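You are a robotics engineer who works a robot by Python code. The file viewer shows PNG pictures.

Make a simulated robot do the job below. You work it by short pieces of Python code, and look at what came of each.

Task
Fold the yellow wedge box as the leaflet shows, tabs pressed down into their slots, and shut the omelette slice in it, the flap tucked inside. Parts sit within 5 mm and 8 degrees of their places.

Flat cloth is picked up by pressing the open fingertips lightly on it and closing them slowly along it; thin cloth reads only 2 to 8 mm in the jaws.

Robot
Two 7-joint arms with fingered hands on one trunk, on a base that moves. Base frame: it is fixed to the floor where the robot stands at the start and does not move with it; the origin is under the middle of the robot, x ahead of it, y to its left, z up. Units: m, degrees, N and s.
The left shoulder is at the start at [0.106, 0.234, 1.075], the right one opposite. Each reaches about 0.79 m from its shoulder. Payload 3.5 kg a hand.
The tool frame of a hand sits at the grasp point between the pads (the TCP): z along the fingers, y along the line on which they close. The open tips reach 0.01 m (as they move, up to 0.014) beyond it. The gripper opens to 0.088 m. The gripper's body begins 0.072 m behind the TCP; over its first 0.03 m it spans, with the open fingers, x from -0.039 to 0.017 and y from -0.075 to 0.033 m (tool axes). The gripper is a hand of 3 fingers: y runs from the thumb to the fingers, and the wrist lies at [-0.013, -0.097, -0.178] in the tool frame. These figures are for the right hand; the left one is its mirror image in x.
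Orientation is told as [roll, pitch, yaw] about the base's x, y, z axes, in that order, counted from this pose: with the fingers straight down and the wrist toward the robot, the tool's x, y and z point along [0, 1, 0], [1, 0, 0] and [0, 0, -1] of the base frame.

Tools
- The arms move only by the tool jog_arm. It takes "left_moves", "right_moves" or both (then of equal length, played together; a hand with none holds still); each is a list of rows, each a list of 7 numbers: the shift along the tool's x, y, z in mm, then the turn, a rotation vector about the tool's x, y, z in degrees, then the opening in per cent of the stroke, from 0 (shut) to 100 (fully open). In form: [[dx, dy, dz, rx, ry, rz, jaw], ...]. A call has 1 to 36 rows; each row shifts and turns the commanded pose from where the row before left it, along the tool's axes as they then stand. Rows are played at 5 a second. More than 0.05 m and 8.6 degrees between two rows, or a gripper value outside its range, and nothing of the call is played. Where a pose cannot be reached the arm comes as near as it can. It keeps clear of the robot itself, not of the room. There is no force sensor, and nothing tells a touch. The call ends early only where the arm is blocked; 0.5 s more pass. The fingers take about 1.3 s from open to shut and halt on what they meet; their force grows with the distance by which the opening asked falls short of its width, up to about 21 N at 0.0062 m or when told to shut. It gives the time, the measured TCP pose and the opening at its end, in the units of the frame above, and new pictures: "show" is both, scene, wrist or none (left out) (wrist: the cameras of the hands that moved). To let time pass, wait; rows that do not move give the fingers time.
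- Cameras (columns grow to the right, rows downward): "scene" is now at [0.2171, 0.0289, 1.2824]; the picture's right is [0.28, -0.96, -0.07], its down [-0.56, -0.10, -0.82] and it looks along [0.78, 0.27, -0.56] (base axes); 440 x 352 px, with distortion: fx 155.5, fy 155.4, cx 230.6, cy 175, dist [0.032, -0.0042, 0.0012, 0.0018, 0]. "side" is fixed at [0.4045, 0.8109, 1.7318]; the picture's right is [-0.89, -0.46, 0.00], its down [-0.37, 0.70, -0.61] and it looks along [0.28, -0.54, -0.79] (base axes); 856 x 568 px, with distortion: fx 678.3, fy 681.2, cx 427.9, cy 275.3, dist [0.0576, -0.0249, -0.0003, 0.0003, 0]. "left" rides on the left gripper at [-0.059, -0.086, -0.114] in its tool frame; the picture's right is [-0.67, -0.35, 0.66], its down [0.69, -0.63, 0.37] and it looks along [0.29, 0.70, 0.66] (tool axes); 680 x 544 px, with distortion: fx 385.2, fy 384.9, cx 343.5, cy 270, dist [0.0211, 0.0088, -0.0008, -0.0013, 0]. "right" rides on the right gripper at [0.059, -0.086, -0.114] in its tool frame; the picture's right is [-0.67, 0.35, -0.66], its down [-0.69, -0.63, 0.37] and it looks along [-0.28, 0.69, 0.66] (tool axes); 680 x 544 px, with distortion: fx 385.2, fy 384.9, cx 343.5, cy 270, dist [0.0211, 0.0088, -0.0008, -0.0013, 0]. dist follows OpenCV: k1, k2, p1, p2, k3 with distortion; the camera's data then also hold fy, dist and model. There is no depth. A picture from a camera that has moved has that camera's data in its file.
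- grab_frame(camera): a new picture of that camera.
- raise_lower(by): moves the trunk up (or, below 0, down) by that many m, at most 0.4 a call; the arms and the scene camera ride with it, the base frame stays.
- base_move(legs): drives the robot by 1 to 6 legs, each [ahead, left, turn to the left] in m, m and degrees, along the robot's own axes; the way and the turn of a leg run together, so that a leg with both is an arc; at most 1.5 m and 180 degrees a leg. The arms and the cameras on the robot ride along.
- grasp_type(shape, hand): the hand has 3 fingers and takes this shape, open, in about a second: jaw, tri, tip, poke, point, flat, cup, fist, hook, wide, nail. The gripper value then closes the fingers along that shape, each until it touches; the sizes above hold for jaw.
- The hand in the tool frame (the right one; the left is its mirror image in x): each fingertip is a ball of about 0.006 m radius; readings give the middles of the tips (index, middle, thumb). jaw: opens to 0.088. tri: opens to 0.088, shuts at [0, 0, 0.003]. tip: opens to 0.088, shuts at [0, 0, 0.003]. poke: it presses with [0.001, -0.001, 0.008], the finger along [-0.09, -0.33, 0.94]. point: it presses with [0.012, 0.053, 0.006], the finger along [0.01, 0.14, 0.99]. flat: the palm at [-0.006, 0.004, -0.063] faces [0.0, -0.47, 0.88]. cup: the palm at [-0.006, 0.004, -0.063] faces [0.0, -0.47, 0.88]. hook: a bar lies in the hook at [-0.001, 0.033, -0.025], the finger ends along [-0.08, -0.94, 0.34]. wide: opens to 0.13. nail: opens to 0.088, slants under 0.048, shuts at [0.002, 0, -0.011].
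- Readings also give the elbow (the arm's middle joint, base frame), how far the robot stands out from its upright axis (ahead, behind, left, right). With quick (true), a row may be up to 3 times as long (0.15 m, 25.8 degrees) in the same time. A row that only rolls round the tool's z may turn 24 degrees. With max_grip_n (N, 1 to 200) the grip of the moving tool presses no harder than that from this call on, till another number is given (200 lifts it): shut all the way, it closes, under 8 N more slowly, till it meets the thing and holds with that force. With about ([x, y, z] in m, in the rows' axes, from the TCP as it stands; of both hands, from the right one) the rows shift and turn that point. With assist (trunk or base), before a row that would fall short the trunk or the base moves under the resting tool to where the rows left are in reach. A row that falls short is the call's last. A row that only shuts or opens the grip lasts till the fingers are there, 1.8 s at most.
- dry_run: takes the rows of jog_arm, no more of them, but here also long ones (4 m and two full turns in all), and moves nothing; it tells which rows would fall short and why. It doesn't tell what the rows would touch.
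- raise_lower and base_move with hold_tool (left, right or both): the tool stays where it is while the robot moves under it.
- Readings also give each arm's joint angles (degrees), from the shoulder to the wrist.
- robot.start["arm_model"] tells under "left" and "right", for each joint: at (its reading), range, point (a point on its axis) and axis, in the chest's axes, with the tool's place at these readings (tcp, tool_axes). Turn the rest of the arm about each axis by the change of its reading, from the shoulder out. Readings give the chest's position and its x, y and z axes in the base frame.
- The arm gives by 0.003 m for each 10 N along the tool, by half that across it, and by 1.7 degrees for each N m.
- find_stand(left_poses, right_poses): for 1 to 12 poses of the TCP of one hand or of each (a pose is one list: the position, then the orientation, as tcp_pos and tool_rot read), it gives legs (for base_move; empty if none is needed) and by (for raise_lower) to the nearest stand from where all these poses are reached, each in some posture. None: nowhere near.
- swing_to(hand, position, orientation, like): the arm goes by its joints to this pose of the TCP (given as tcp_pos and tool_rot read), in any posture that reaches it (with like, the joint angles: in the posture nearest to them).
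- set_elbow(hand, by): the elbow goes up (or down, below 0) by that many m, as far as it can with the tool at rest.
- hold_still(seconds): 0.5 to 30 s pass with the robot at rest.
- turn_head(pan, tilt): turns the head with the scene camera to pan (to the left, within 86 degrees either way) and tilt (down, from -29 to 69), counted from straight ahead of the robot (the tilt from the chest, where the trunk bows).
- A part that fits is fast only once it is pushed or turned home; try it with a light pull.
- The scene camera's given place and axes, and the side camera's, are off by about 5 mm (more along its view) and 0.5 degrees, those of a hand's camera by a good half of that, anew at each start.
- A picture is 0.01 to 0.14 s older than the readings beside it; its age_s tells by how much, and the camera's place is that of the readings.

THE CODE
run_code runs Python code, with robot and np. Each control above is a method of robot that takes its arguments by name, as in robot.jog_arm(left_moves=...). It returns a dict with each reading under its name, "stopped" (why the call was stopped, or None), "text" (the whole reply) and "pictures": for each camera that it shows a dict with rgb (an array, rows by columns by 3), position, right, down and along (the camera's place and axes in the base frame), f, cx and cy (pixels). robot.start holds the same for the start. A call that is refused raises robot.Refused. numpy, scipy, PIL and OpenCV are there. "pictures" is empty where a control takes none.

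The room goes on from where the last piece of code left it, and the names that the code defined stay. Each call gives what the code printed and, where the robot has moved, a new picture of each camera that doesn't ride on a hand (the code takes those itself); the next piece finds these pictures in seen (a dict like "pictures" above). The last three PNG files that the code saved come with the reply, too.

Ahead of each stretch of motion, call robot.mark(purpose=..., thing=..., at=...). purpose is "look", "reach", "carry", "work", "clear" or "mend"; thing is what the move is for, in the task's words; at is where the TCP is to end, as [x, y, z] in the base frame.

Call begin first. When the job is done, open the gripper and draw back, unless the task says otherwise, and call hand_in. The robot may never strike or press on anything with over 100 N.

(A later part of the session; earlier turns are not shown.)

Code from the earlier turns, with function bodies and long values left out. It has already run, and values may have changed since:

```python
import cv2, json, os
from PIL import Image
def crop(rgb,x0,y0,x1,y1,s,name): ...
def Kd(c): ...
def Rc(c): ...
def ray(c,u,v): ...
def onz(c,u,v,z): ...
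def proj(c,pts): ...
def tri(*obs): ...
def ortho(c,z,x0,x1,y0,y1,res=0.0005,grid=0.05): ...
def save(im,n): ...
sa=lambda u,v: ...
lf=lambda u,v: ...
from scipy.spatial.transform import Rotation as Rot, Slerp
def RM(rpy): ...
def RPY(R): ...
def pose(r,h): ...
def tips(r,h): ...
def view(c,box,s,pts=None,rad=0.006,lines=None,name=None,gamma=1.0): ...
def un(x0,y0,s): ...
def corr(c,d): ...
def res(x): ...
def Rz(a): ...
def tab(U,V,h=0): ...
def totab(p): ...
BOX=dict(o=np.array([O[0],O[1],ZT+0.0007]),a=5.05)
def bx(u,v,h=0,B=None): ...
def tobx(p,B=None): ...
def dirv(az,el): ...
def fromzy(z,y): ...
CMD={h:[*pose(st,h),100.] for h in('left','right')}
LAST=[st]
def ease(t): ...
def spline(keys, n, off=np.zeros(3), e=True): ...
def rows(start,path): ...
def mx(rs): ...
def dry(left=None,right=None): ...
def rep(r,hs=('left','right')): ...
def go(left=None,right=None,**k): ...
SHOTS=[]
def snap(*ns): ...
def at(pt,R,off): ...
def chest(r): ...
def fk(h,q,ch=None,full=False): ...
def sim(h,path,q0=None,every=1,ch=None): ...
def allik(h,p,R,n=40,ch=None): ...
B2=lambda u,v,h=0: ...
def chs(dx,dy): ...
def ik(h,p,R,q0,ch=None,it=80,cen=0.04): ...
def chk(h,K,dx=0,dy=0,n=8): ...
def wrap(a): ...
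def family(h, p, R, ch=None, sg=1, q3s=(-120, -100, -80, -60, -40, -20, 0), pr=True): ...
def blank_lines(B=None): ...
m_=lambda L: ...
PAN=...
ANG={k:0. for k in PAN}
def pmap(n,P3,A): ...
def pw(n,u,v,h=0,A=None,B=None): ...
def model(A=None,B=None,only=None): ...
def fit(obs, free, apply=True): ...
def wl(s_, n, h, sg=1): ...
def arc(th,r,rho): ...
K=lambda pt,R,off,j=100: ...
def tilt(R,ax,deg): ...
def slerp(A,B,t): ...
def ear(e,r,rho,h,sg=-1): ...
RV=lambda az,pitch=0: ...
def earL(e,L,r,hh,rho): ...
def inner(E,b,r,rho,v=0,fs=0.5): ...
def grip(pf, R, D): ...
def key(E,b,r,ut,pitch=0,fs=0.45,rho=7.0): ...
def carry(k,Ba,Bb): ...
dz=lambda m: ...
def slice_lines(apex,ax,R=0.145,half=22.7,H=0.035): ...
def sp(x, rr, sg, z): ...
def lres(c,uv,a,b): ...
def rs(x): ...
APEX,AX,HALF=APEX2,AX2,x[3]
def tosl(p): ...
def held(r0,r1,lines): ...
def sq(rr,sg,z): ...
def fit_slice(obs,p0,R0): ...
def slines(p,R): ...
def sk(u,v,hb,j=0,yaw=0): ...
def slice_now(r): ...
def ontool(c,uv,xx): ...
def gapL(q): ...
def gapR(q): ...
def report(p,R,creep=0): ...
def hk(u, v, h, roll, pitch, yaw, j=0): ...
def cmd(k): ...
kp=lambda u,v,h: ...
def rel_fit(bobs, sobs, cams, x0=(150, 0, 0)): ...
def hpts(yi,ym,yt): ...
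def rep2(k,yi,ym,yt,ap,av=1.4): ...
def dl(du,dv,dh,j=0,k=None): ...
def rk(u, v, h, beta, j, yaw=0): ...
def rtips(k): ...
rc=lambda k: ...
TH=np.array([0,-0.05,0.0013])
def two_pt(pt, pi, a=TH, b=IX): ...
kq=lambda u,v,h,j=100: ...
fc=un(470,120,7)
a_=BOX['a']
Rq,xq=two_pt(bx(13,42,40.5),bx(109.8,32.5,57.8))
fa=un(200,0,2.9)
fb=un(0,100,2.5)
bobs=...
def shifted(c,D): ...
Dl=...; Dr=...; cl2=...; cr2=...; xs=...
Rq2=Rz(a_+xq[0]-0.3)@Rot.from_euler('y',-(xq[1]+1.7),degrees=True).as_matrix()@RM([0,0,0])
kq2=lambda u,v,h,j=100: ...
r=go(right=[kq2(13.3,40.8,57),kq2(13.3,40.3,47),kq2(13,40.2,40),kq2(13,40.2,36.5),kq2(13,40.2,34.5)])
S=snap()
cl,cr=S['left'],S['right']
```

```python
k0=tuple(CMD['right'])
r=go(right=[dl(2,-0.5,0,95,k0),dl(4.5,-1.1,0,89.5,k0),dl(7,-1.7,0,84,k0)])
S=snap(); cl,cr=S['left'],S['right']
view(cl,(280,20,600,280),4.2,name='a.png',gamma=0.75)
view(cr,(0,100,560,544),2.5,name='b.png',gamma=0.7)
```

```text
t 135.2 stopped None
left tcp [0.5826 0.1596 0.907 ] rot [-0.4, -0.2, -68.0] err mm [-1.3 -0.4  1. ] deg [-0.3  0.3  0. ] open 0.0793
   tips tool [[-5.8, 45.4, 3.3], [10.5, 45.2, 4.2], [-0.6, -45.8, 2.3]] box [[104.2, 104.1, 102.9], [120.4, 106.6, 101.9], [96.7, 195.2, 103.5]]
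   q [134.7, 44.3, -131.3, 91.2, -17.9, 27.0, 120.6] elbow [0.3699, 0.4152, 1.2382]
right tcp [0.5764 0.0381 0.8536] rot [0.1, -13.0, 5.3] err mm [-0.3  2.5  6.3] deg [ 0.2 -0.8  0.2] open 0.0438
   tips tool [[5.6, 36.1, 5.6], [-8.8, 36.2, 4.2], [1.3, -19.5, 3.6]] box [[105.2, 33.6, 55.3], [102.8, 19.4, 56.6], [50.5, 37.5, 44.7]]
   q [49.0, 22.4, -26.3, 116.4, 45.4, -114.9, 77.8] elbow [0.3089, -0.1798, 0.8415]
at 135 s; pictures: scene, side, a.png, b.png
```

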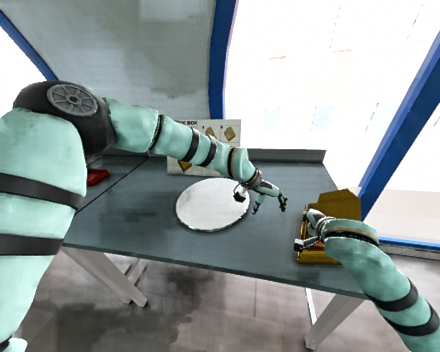

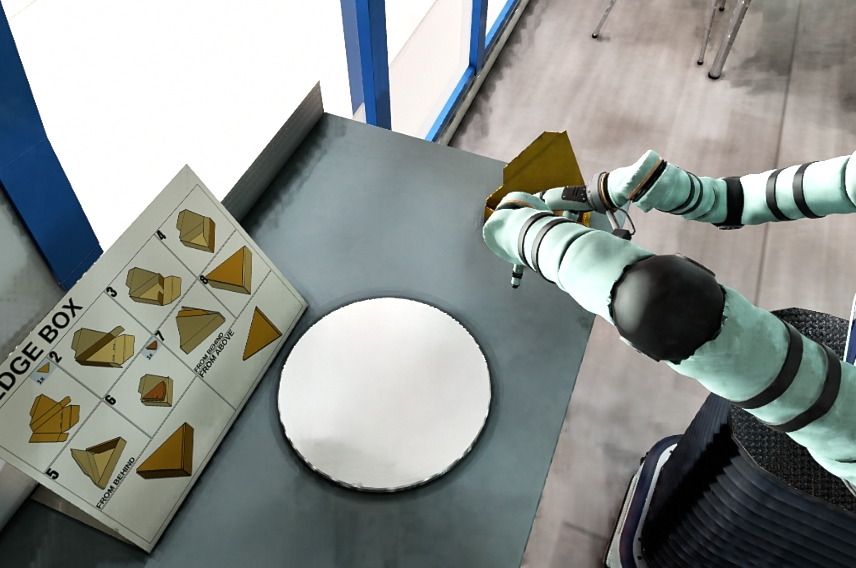

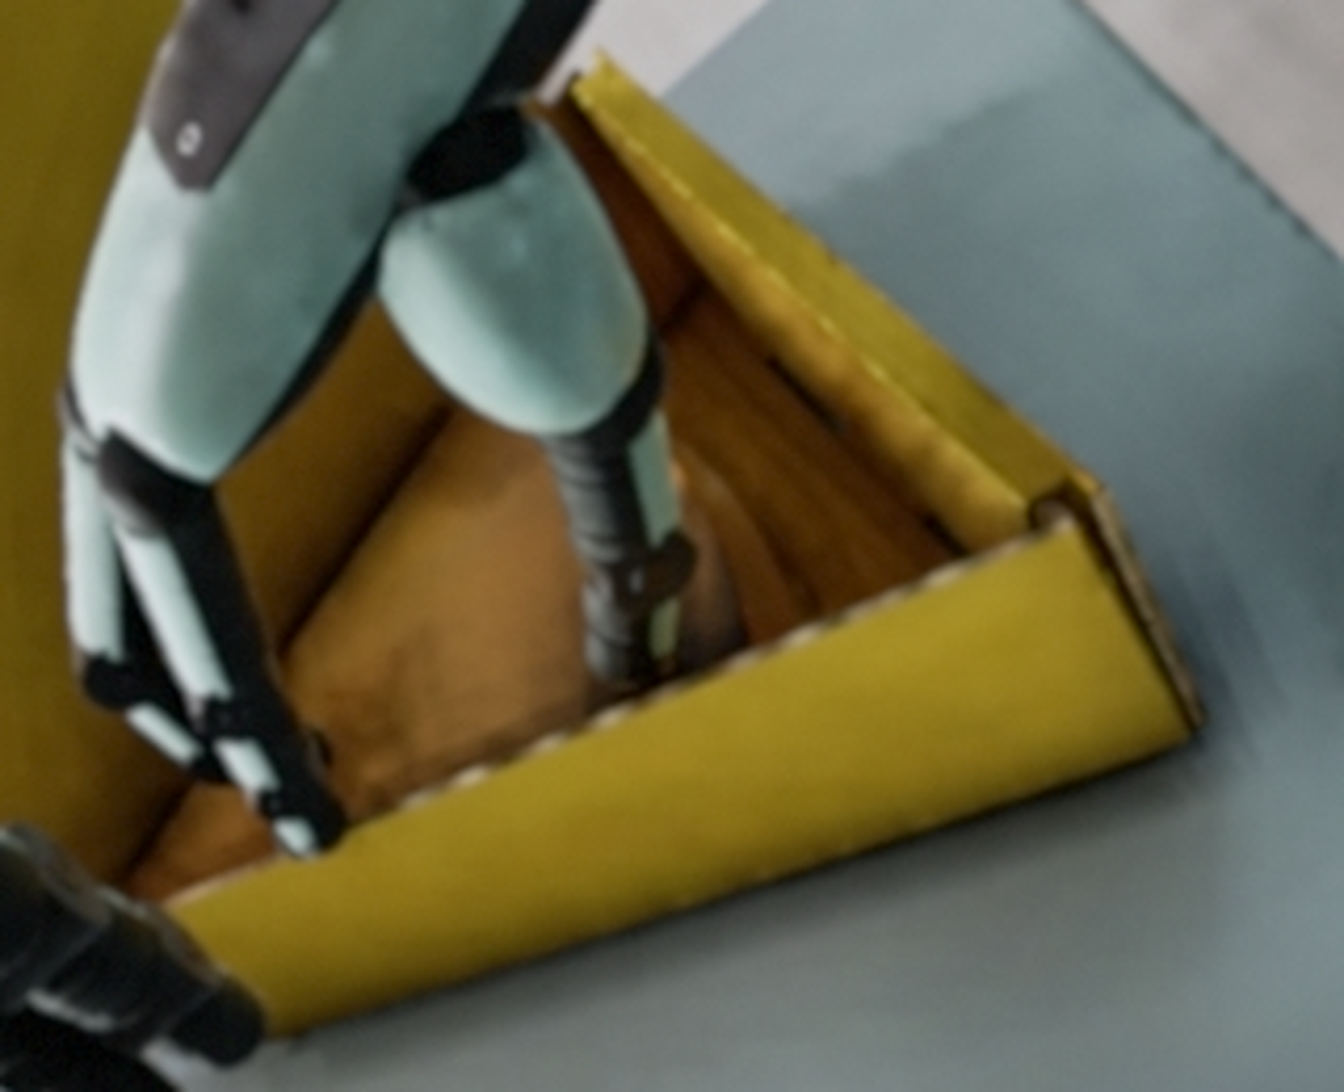

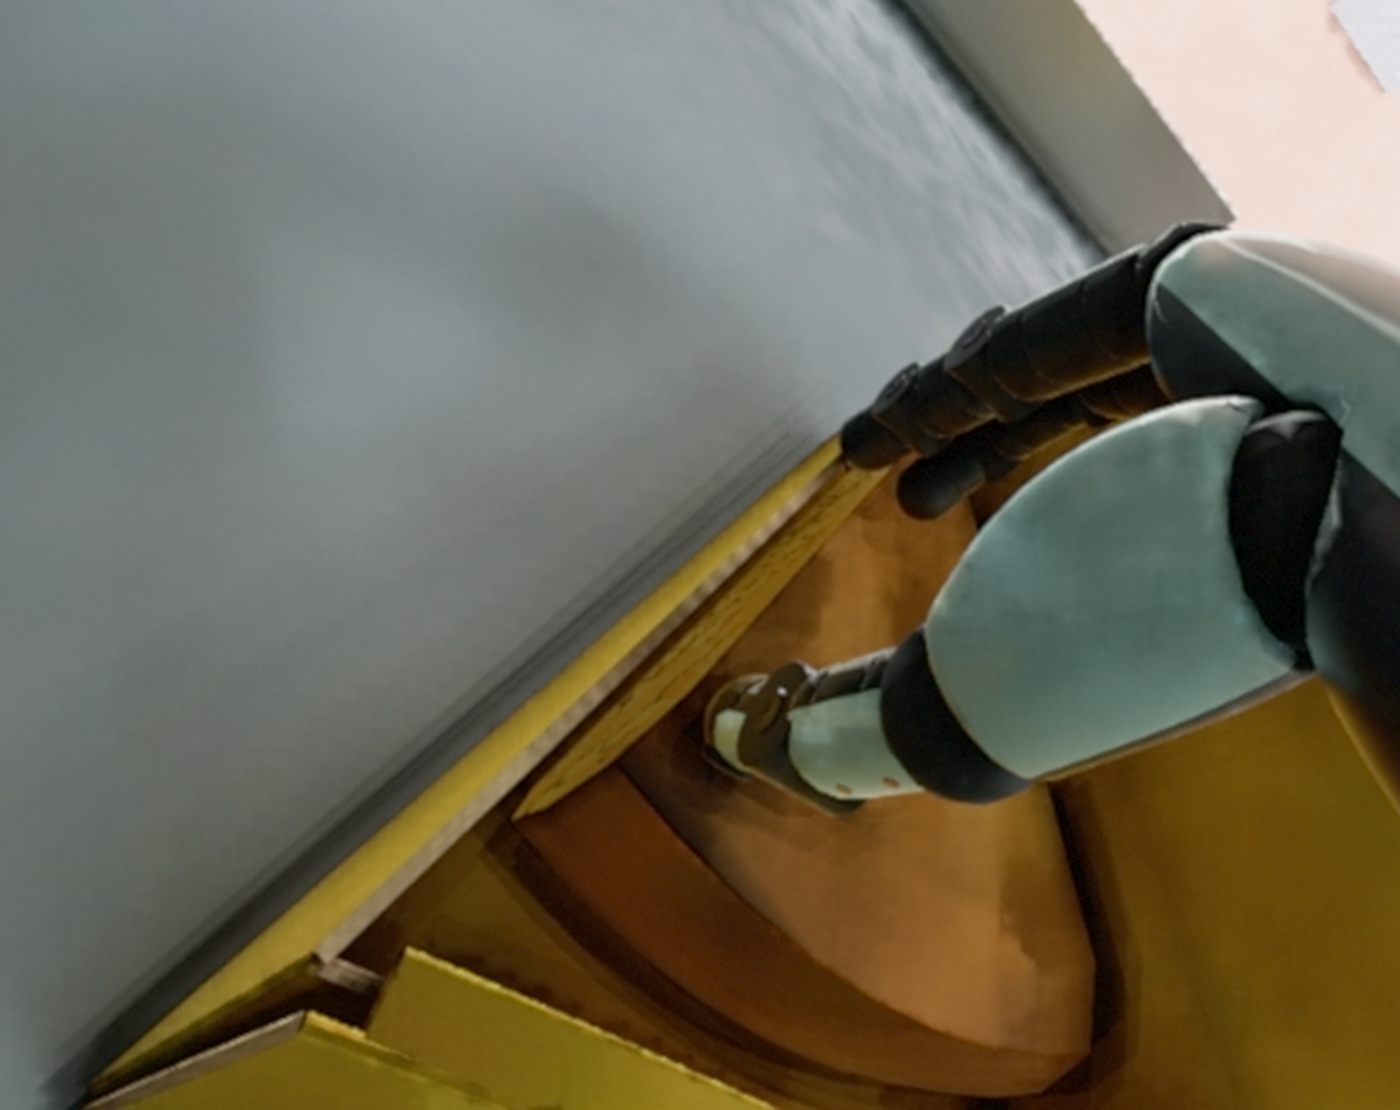

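```python
fa=un(280,20,4.2); fb=un(0,100,2.5)
bobs=[(cr,fb(410,948),'S',(-60.9,75.5)),(cr,fb(305,1015),'E',(-55.2,80.3)),(cr,fb(322,958),'L',(21.2,129.7)),(cr,fb(780,512),'L',((196.2,51.8),(21.2,129.7))),(cr,fb(770,1105),'S',((-60.9,75.5),(-60.9,-75.5))),
 (cl,fa(1192,735),'floor',(0,81.8)),(cl,fa(1070,520),'L',(21.2,129.7)),(cl,fa(1025,502),'S',(-60.9,75.5)),(cl,fa(600,52),'E',(-55.2,-80.3)),(cl,fa(175,906),'L',((196.2,51.8),(21.2,129.7))),(cl,fa(280,1032),'L',((0,81.8),(175,3.8)))]
A_,B_=fit([o for o in bobs if o[0] is cl]+[(S['side'],fc(669,70),'lid',(138.1,-226.9))],['x','y','a'],apply=False)
xs=rel_fit(bobs,[(cr,fb(618,764),'lc'),(cr,fb(1090,1052),'rc'),(cr,fb(800,560),('at','ls')),(cr,fb(735,640),('at','ls')),(cr,fb(975,520),('at','rs')),(cr,fb(1075,870),('at','rs')),(cl,fa(290,640),('at','rs')),(cl,fa(440,420),('at','rs')),(cl,fa(135,880),('at','rs'))],[cl,cr],x0=(170,0,0))
sl_=slines(bx(xs[0],xs[1],xs[3]),Rz(a_+xs[2]))
view(shifted(cl,xs[4:7]/1000),(280,20,600,280),4.2,lines=sl_,name='a.png',gamma=0.75)
view(shifted(cr,xs[7:10]/1000),(0,100,560,544),2.5,lines=sl_,name='b.png',gamma=0.7)
view(S['scene'],(270,170,390,290),9,name='c.png')
```

```text
res [ 0.4  1.5  0.8 -0.  -0.4 -0.1 -3.2 -1.4  2.7  1.  -0.1  0.2]
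box [ 0.5184 -0.01    0.801 ] table [[ 47.8 151.5   0.5]
 [ 47.6 151.5   0.5]
 [ 47.8 151.5   0.5]] a 13.4 {'L': 90.4, 'R': 90.7, 'eL': 114.0, 'eR': 114.0, 'lid': -5.6, 'flap': 0.0, 'E': 88.3, 'S': 85.0, 'I': 95.0}
res [-1.1  1.   2.7 -2.5 -2.4  0.2  1.8 -0.1  0.2  0.5  0.7 -0.7 -0.4 -0.7 -4.4  0.4  1.6  1.9 -1.3 -0.4  1.3 -1.   1.9  0.4  0.3 -0.6 -1.2 -1.   0.4  0.5 -0.2
 -0.6 -0.4 -0.8  0.   0.7]
apex u,v,yaw,top [166.7  -3.3  -0.9  39.1] cam shifts [ 0.9 -0.4 -1.2 -0.8 -1.6  0.1]
at 135 s; pictures: a.png, b.png, c.png
```

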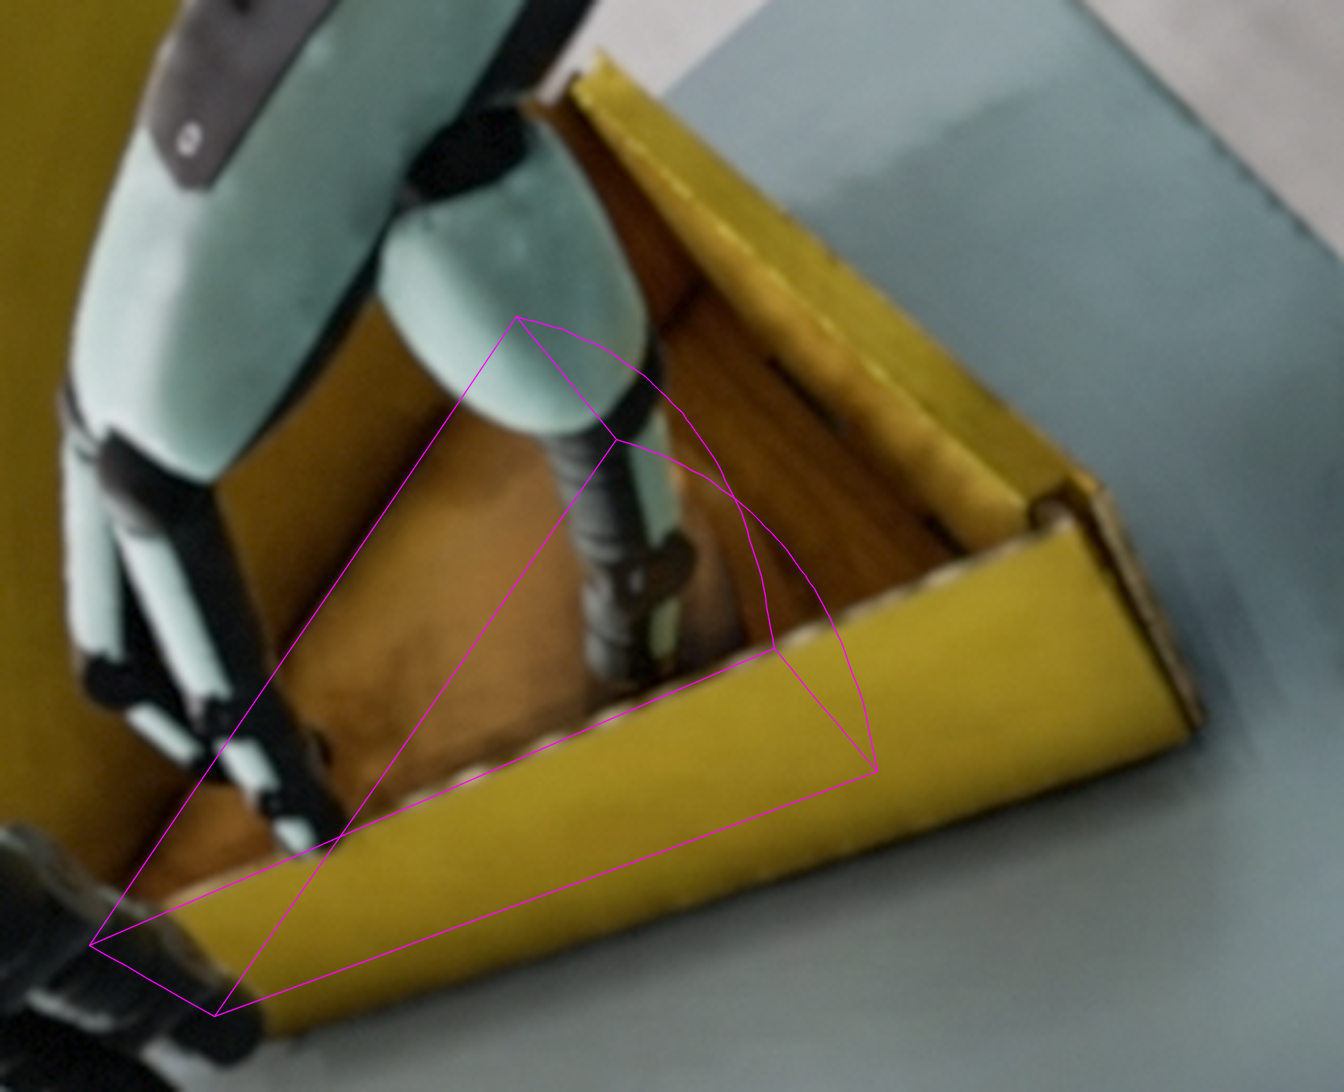

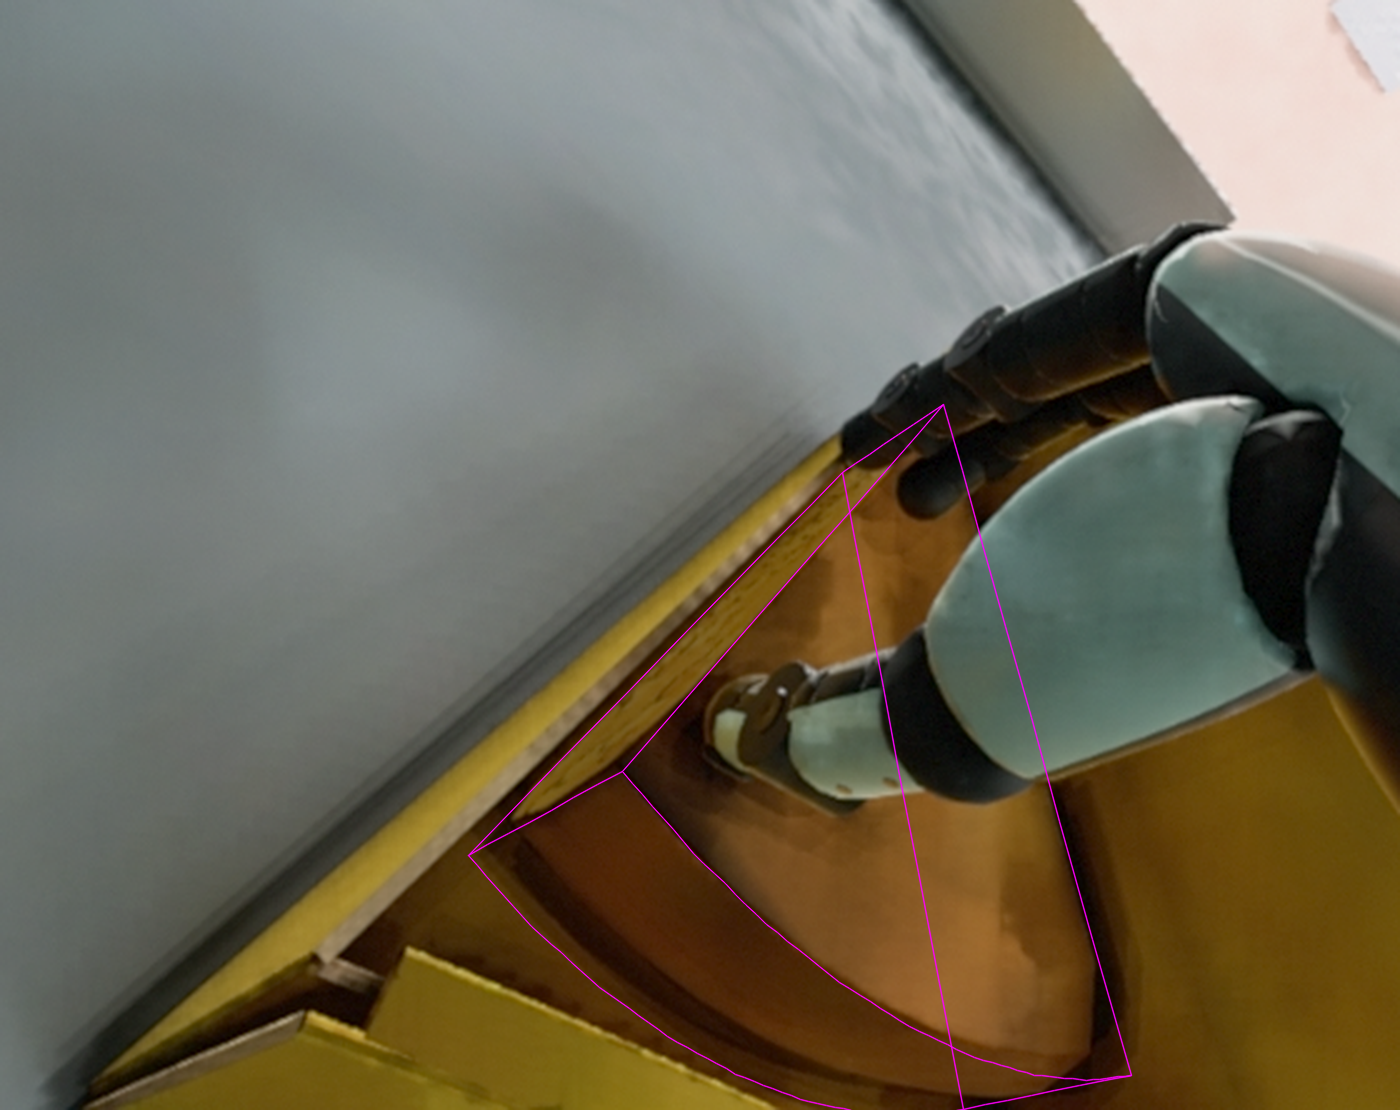

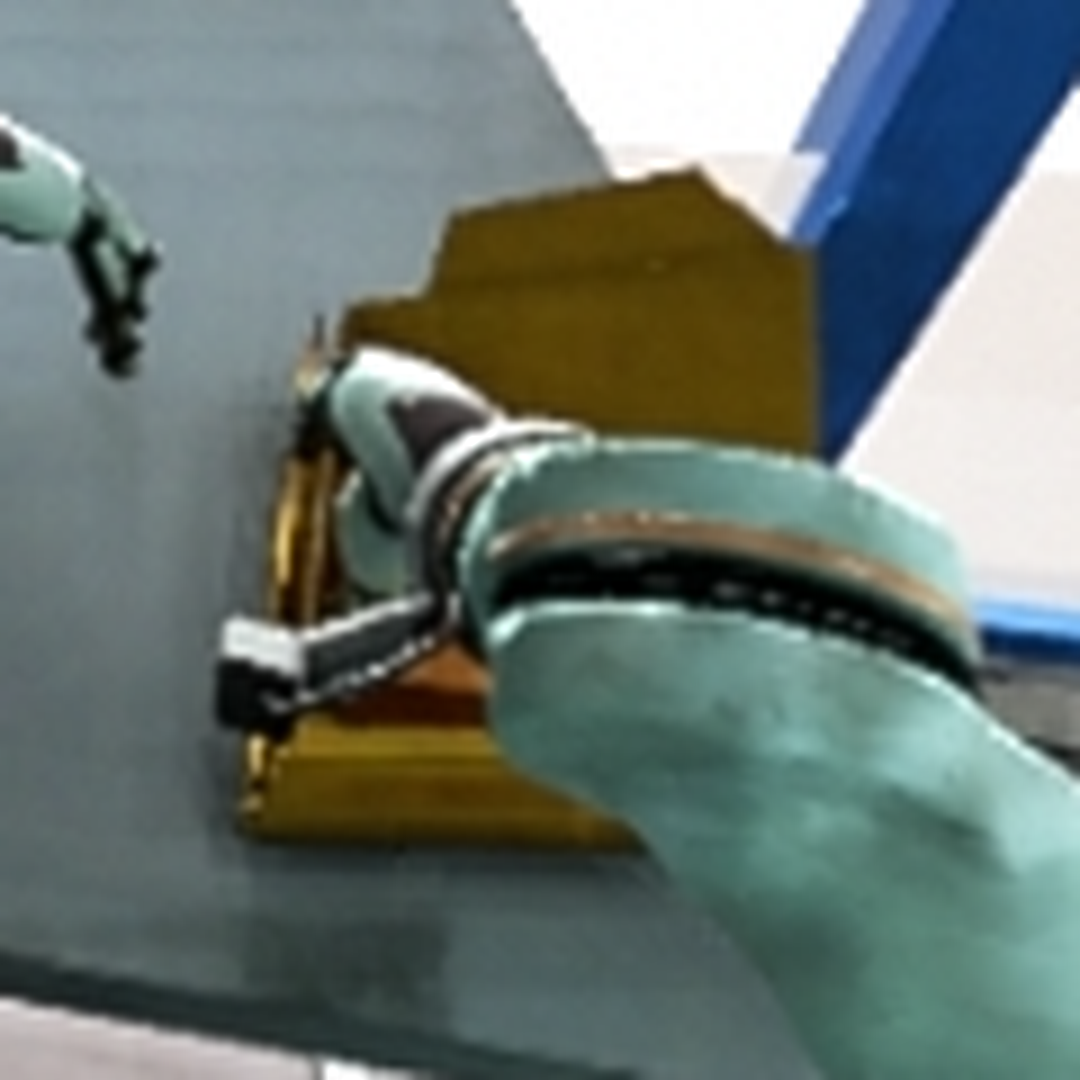

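```python
from scipy.ndimage import gaussian_filter
cs=[s[0]['side'] for s in SHOTS if 'side' in s[0]]
X0,Y0,X1,Y1=132,367,180,413
ims=np.array([c['rgb'][Y0:Y1,X0:X1].astype(float) for c in cs]); ims=ims/ims[:,:5,25:35].mean((1,2))[:,None,None,:]; IM=np.median(ims,0)
A90=dict(ANG); A90.update(L=90,R=90,E=90,S=90,I=90,lid=0,flap=0)
pl_=lambda n:np.array([pmap(n,[*p,0],A90) for p in PAN[n][3]])
PP={n:pl_(n) for n in('floor','L','R','lid','flap','E','S')}
SS=10
def layers(x):
    M=np.array([[x[0],x[1],x[2]],[x[3],x[4],x[5]]]); t=x[6:8]; au,ah=x[8],x[9]
    f=lambda P:np.round((((np.array(P)@M.T+t)+0.5)*SS-0.5)*16).astype(np.int32)
    lab=np.zeros(((Y1-Y0)*SS,(X1-X0)*SS),np.uint8); w=max(1,int(round(0.55*SS)))
    def poly(P,k,line=True):
        cv2.fillPoly(lab,[f(P)],k,cv2.LINE_8,4)
        if line: cv2.polylines(lab,[f(P)],True,line if line is not True else 1,w,cv2.LINE_8,4)
    poly(PP['floor'],3,2); poly(PP['R'],4,2); poly(PP['flap'],4,2); poly(PP['lid'],4,2)
    a,b,c_,d=PP['flap']; l0,l1,l2=PP['lid'][0],PP['lid'][1],PP['lid'][2]
    cv2.polylines(lab,[f([l0,a,b,c_,d,l2,l1])],False,1,w,cv2.LINE_8,4)
    ts=np.radians(np.linspace(-HALF,HALF,9)); arc_=lambda r_,z:[[au-r_*np.cos(t),r_*np.sin(t),ah+z] for t in ts]
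    pr_=[(126.5,0),(139.5,-6),(143.8,-19),(140,-32),(132,-37)]
    poly([[au,0,ah],[au,0,ah-37]]+[arc_(*q)[-1] for q in pr_[::-1]],5)
    poly(arc_(143.8,-19)+arc_(140,-32)[::-1],6); poly(arc_(139.5,-6)+arc_(143.8,-19)[::-1],6); poly([[au,0,ah]]+arc_(139.5,-6),7)
    poly(PP['S'],8,2); poly(PP['E'],9); poly(PP['L'],10)
    o=np.stack([(lab==k).reshape(Y1-Y0,SS,X1-X0,SS).mean((1,3)) for k in range(11)],-1)
    g=gaussian_filter(o,(x[10],x[10],0)); return g+x[11]*(g-gaussian_filter(g,(1.2,1.2,0)))
cv=lambda u,v:(125+(u+.5)/18-.5-X0,360+(v+.5)/18-.5-Y0)
yy,xx=np.mgrid[:Y1-Y0,:X1-X0]; ar=cv(578,660); Wm=(np.hypot(xx-ar[0],yy-ar[1])>3)&(xx+yy*0.72<68)&(xx+yy*0.75>6)
def rsl(x,ret=False):
    Lr=layers(x); co=np.linalg.lstsq(Lr[Wm],IM[Wm],rcond=None)[0]; P=Lr@co
    return P if ret else (P-IM)[Wm].ravel()
best=[]
for u0 in(154,164):
    x=np.array([-2.70/18,-0.134/18,-1.45/18,1.193/18,2.805/18,-1.28/18,*cv(851,602),u0,76,0.5,0.6]); st=np.array([.001,.001,.003,.001,.001,.003,.12,.12,.8,1.2,.05,.1])
    for it in range(25):
        r0=rsl(x); J=np.stack([(rsl(x+np.eye(12)[i]*st)-rsl(x-np.eye(12)[i]*st))/2 for i in range(12)],1)
        x=x-st*np.clip(np.linalg.solve(J.T@J+1e-3*np.eye(12),J.T@r0),-2,2)*0.7
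    print(u0,'->',x.round(3),'rms',rsl(x).std().round(4)); best.append(x)
big=lambda a:np.array(Image.fromarray((np.clip(a*0.8,0,1)*255).astype(np.uint8)).resize(((X1-X0)*14,(Y1-Y0)*14),Image.LANCZOS))
save(np.hstack([big(IM),big(rsl(best[0],True))]),'a.png')
```

```text
154 -> [ -0.15   -0.007  -0.089   0.064   0.158  -0.078  39.466  26.155 155.572  72.222   0.492   0.204] rms 0.0367
164 -> [ -0.15   -0.007  -0.089   0.064   0.158  -0.078  39.462  26.152 155.609  72.137   0.492   0.204] rms 0.0369
at 135 s; pictures: a.png
```

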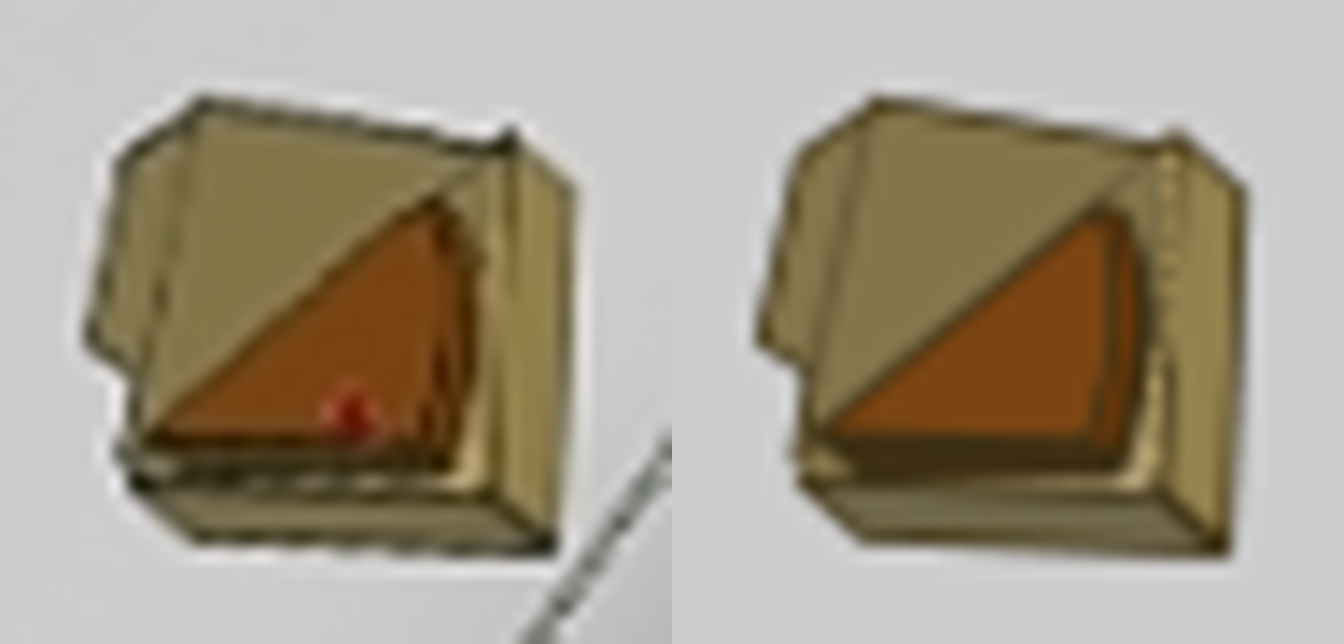

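```python
BOX.update(B_); a_=BOX['a']
def tho(j): return np.array([0,-(6.3+j*0.4375)/1000,0.003])
def rt(u,v,h,beta,j,yaw=0): return K(bx(u,v,h),Rz(a_+yaw)@Rot.from_euler('y',-beta,degrees=True).as_matrix()@RM([0,0,0]),tho(j),j)
FP=np.array([0.0023,0.0496,0.0025])
def lf(u,v,h,roll,pitch,yaw,j=100): R=hk(0,0,0,roll,pitch,yaw)[1]; return K(bx(u,v,h),R,FP,j)
k0=tuple(CMD['right'])
pr=[dl(0,0,5,84,k0),dl(0,0,13,84,k0)]
pr+=spline([pr[-1],rt(18,33,70,22,70,-5),rt(-16,14,72,40,52,2),rt(-26,4,52,52,45,8),rt(-17,0,38,55,45,8),rt(-12.5,-1,36,55,45,8)],15)
kl=tuple(CMD['left'])
pl=[kl]*7+spline([kl,lf(80,50,85,10,-3,4),lf(77,4,62,15,-4.8,0),lf(76,-2,50,15,-4.8,0)],10)
d=dry(left=pl+[lf(76,-2,41,15,-4.8,0),lf(64,0,41,15,-4.8,0)],right=pr)
q=LAST[-1]['right_joint angles']
for k in pr[::3]+[pr[-1]]:
    q,e=ik('right',k[0],k[1],q); print(q.round(0),round(e,4),fk('right',q,None,True)[2][[3,5]].round(2).tolist())
```

```text
{'left_moves': (19, (np.float64(17.8), np.float64(3.0))), 'right_moves': (19, (np.float64(12.3), np.float64(4.1)))}
every row is in reach
left fingertips at the last pose, as now bent (base frame): [[0.573, 0.007, 0.841], [0.588, 0.011, 0.841], [0.559, 0.094, 0.818]]
right fingertips at the last pose, as now bent (base frame): [[0.541, 0.006, 0.889], [0.546, -0.007, 0.889], [0.509, -0.012, 0.838]]
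[  50.   24.  -27.  115.   46. -114.   79.] 0.0 [[0.31, -0.19, 0.85], [0.45, 0.01, 1.01]]
[  50.   26.  -27.  119.   47. -114.   79.] 0.0 [[0.31, -0.2, 0.85], [0.43, 0.01, 1.02]]
[  46.   31.  -29.  128.   39. -105.   77.] 0.0 [[0.29, -0.23, 0.85], [0.4, -0.01, 1.01]]
[ 36.  39. -30. 137.  23. -86.  73.] 0.0 [[0.24, -0.27, 0.84], [0.35, -0.05, 0.98]]
[ 24.  45. -30. 139.   3. -62.  71.] 0.0 [[0.19, -0.31, 0.84], [0.33, -0.08, 0.94]]
[ 16.  43. -28. 133. -17. -40.  72.] 0.0 [[0.14, -0.31, 0.83], [0.33, -0.09, 0.89]]
[ 16.  41. -27. 131. -19. -38.  71.] 0.0 [[0.14, -0.3, 0.82], [0.34, -0.09, 0.88]]
at 135 s; pictures: scene, side
```

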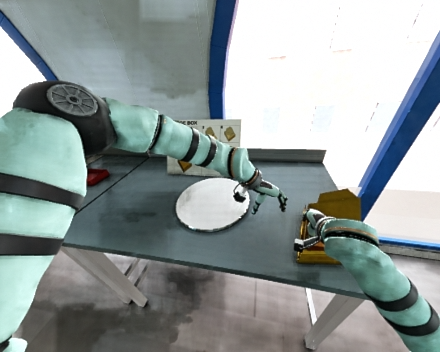

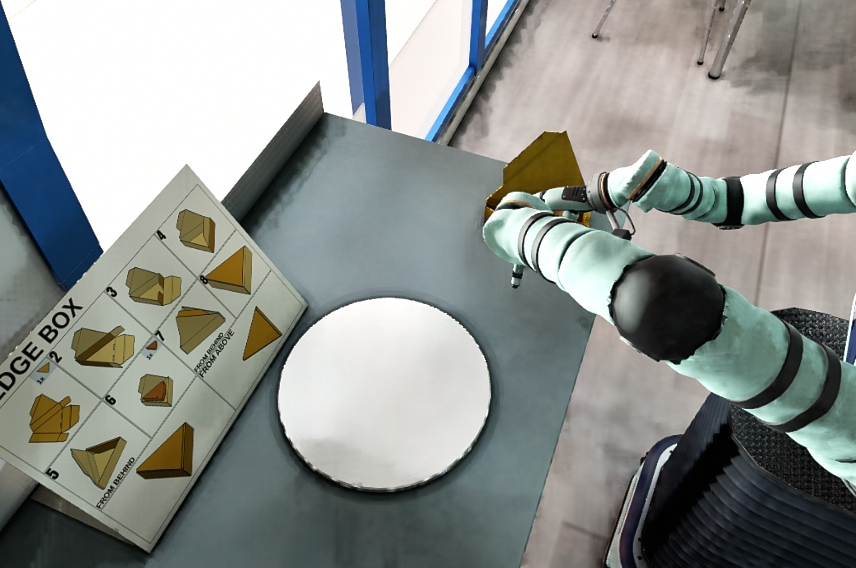

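```python
robot.mark(purpose='mend',thing='omelette slice (draw it back to its place)',at=[float(v) for v in lf(65,0,41,15,-4.8,0)[0]])
r=go(left=pl,right=pr)
S=snap(); cl,cr=S['left'],S['right']; ML=model(only=['floor','L','R','E','S'])[:-2]
view(cl,(150,30,680,450),2.6,lines=ML,name='a.png',gamma=0.75)
view(cr,(0,0,680,544),2,lines=ML,name='b.png',gamma=0.7)
view(S['side'],(470,120,620,290),7,name='c.png',gamma=0.75)
```

```text
t 139.7 stopped None
left tcp [0.5808 0.0526 0.8406] rot [4.6, -15.2, -77.8] err mm [0.6 0.  0.2] deg [-0.3  0.3 -0. ] open 0.0861
   tips tool [[-6.1, 49.8, 2.3], [10.1, 49.8, 3.0], [0.1, -50.7, 0.9]] box [[68.3, -2.2, 50.0], [84.5, -2.4, 50.6], [76.4, 95.1, 25.4]]
   q [113.9, 37.1, -112.2, 86.6, -17.7, 10.3, 110.5] elbow [0.4112, 0.3983, 1.1382]
right tcp [ 0.5196 -0.0073  0.8605] rot [-0.1, -54.9, 21.5] err mm [1.6 2.  0.5] deg [-0.1  0.1  0. ] open 0.0404
   tips tool [[4.7, 26.6, 2.9], [-9.6, 25.5, 2.7], [0.1, -27.2, 2.3]] box [[18.7, 9.5, 79.6], [19.9, -4.8, 78.8], [-11.8, 0.5, 35.9]]
   q [16.1, 42.2, -28.0, 132.2, -18.7, -39.0, 72.1] elbow [0.146, -0.3032, 0.8263]
at 140 s; pictures: scene, side, a.png, b.png, c.png
```

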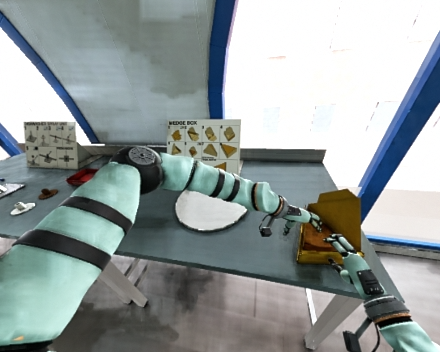

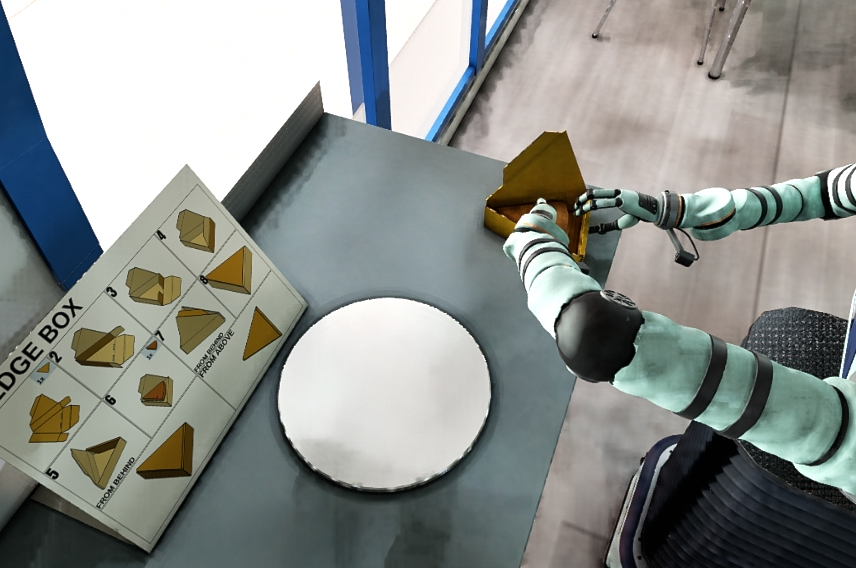

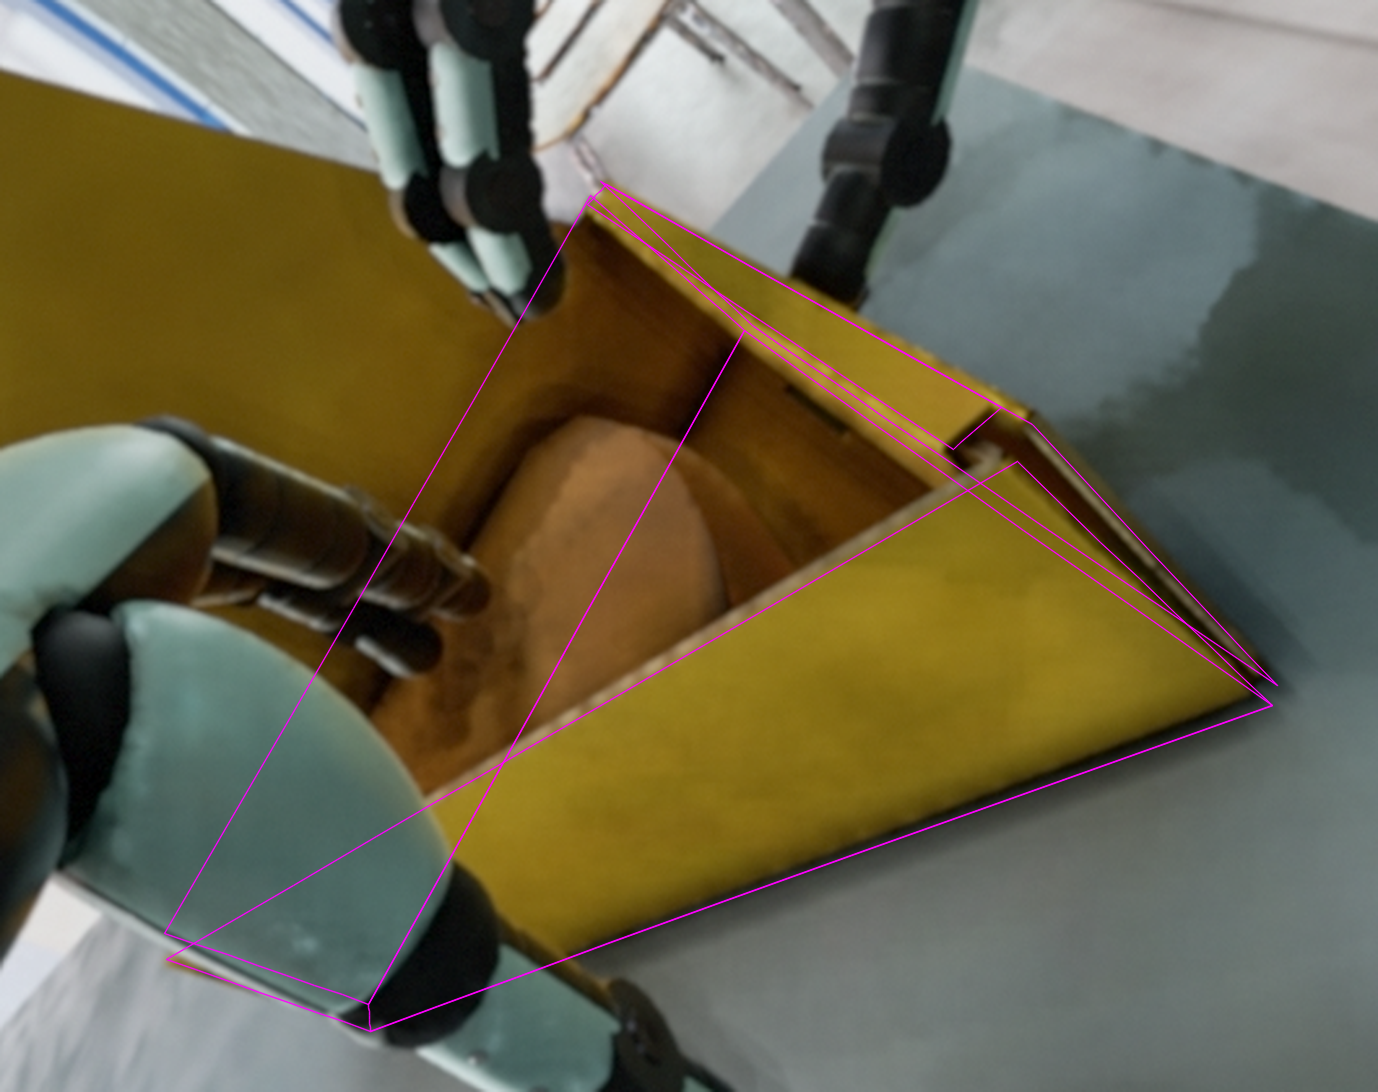

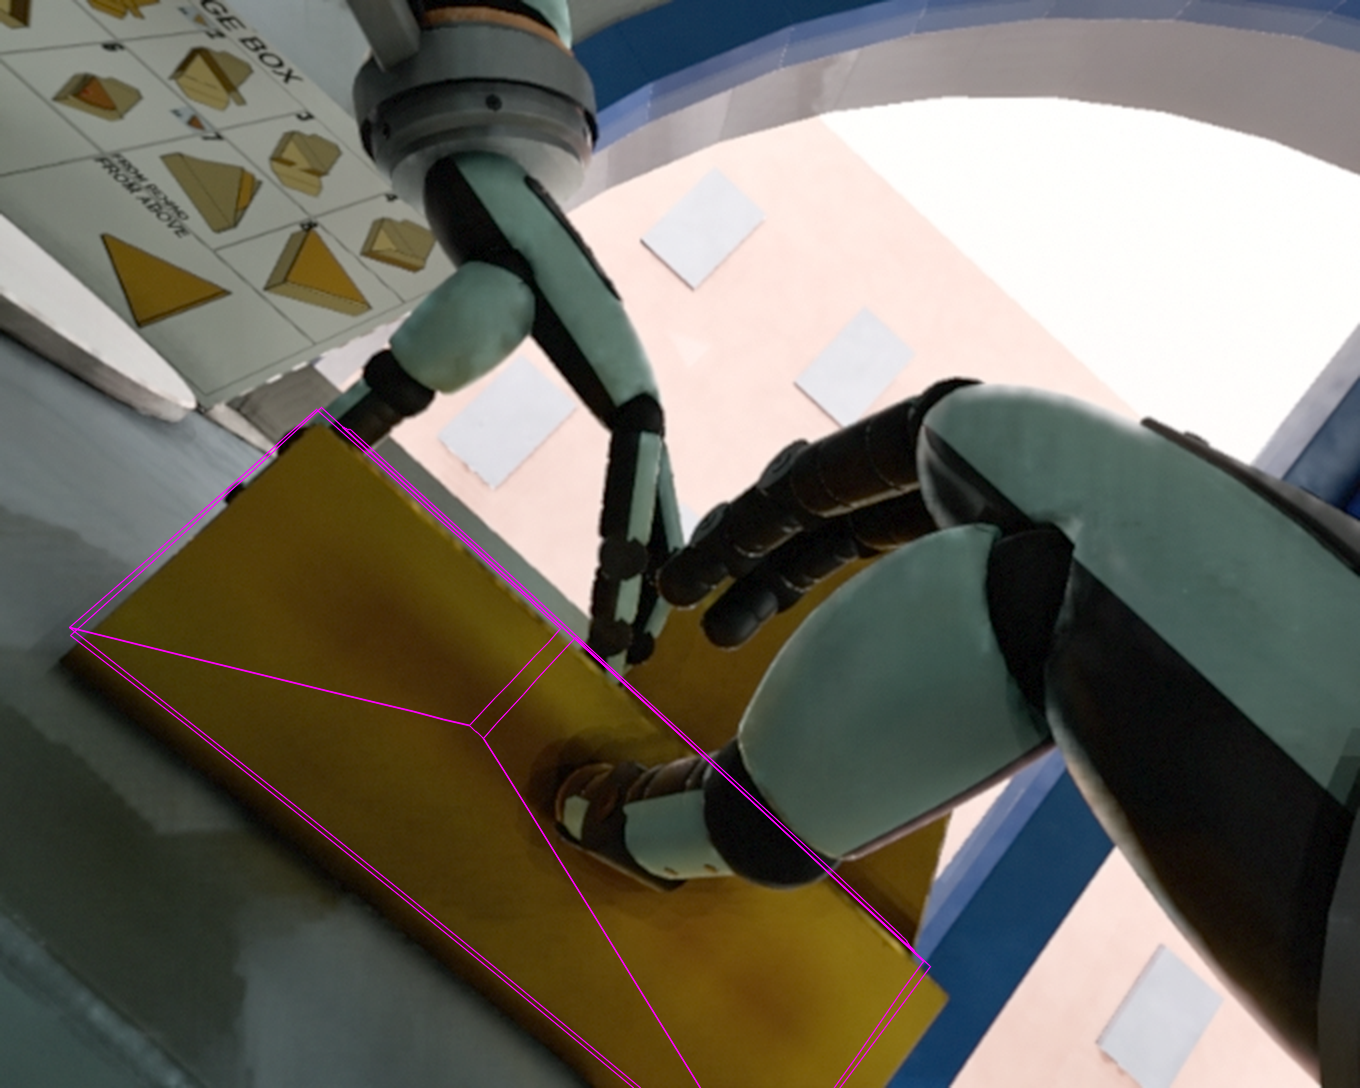

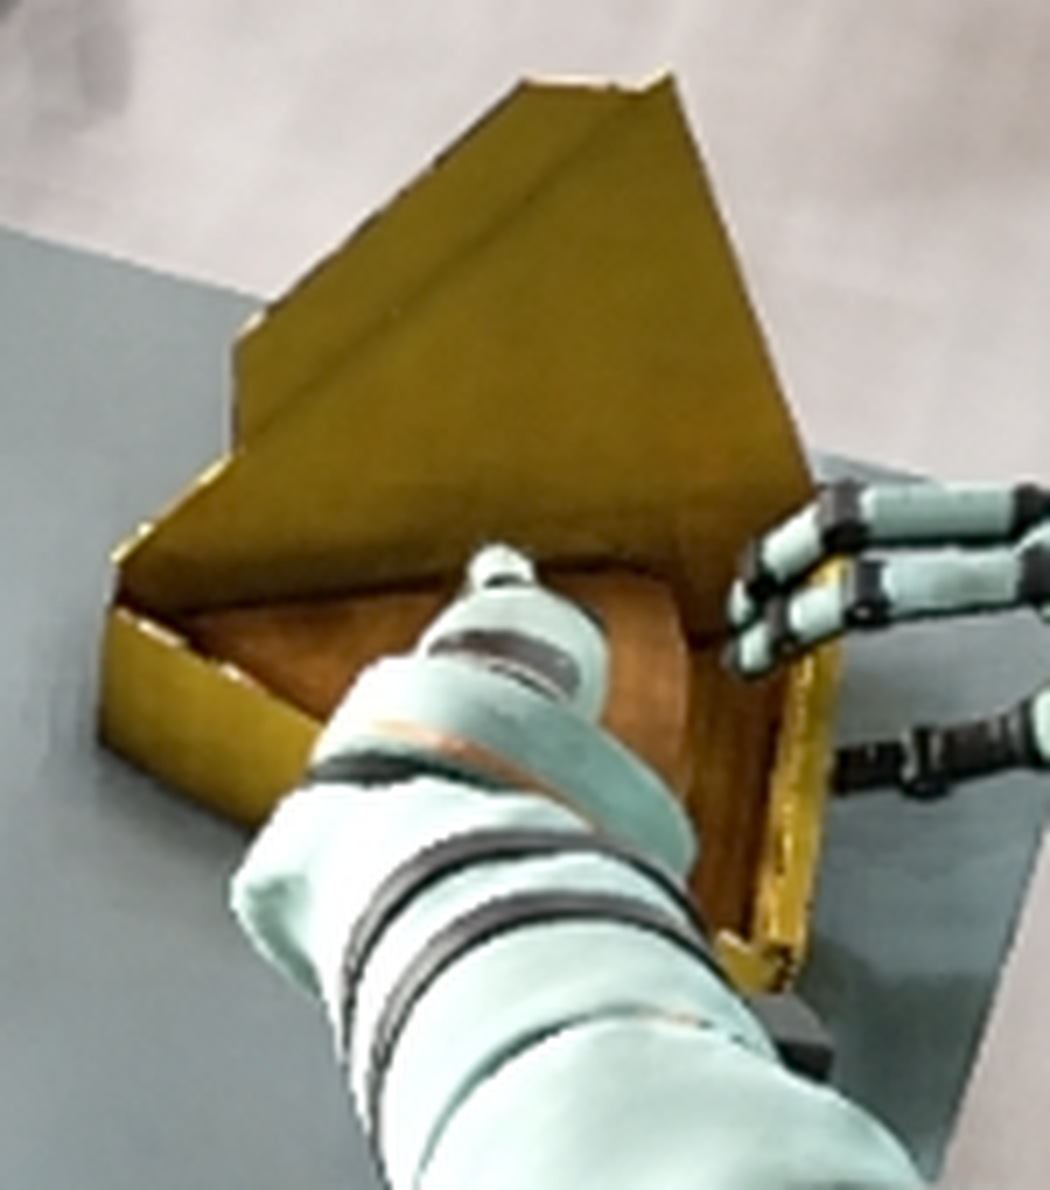

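```python
ks=[lf(76,-2,44.5,15,-4.8,0),lf(76,-2,40.5,15,-4.8,0),lf(73.5,-1.6,40,15,-4.8,0),lf(69,-0.9,40,15,-4.8,0),lf(64.5,-0.2,40,15,-4.8,0)]
r=go(left=ks)
S=snap(); cl,cr,cs_=S['left'],S['right'],S['side']
view(cl,(150,30,680,450),2.6,name='a.png',gamma=0.75)
view(cs_,(470,120,620,290),7,name='c.png',gamma=0.75)
```

```text
t 141.2 stopped None
left tcp [0.5697 0.0524 0.8314] rot [4.6, -15.4, -77.8] err mm [1.2 0.8 1. ] deg [-0.5  0.3 -0. ] open 0.0875
   tips tool [[-6.1, 49.8, 2.3], [9.1, 51.0, 2.8], [0.1, -50.7, 0.9]] box [[57.5, 0.2, 40.9], [72.6, -1.1, 42.0], [65.6, 97.5, 16.1]]
   q [113.3, 37.2, -112.7, 89.1, -16.9, 6.9, 110.9] elbow [0.4141, 0.4028, 1.1359]
right tcp [ 0.5195 -0.0073  0.8605] rot [-0.1, -55.0, 21.5] err mm [1.5 2.  0.5] deg [-0.1 -0.   0. ] open 0.0404
   tips tool [[4.7, 26.6, 2.9], [-9.6, 25.5, 2.7], [0.1, -27.2, 2.3]] box [[18.5, 9.5, 79.6], [19.7, -4.8, 78.8], [-11.9, 0.5, 35.9]]
   q [16.1, 42.1, -28.0, 132.2, -18.7, -39.0, 72.1] elbow [0.146, -0.3032, 0.8263]
at 141 s; pictures: scene, side, a.png, c.png
```

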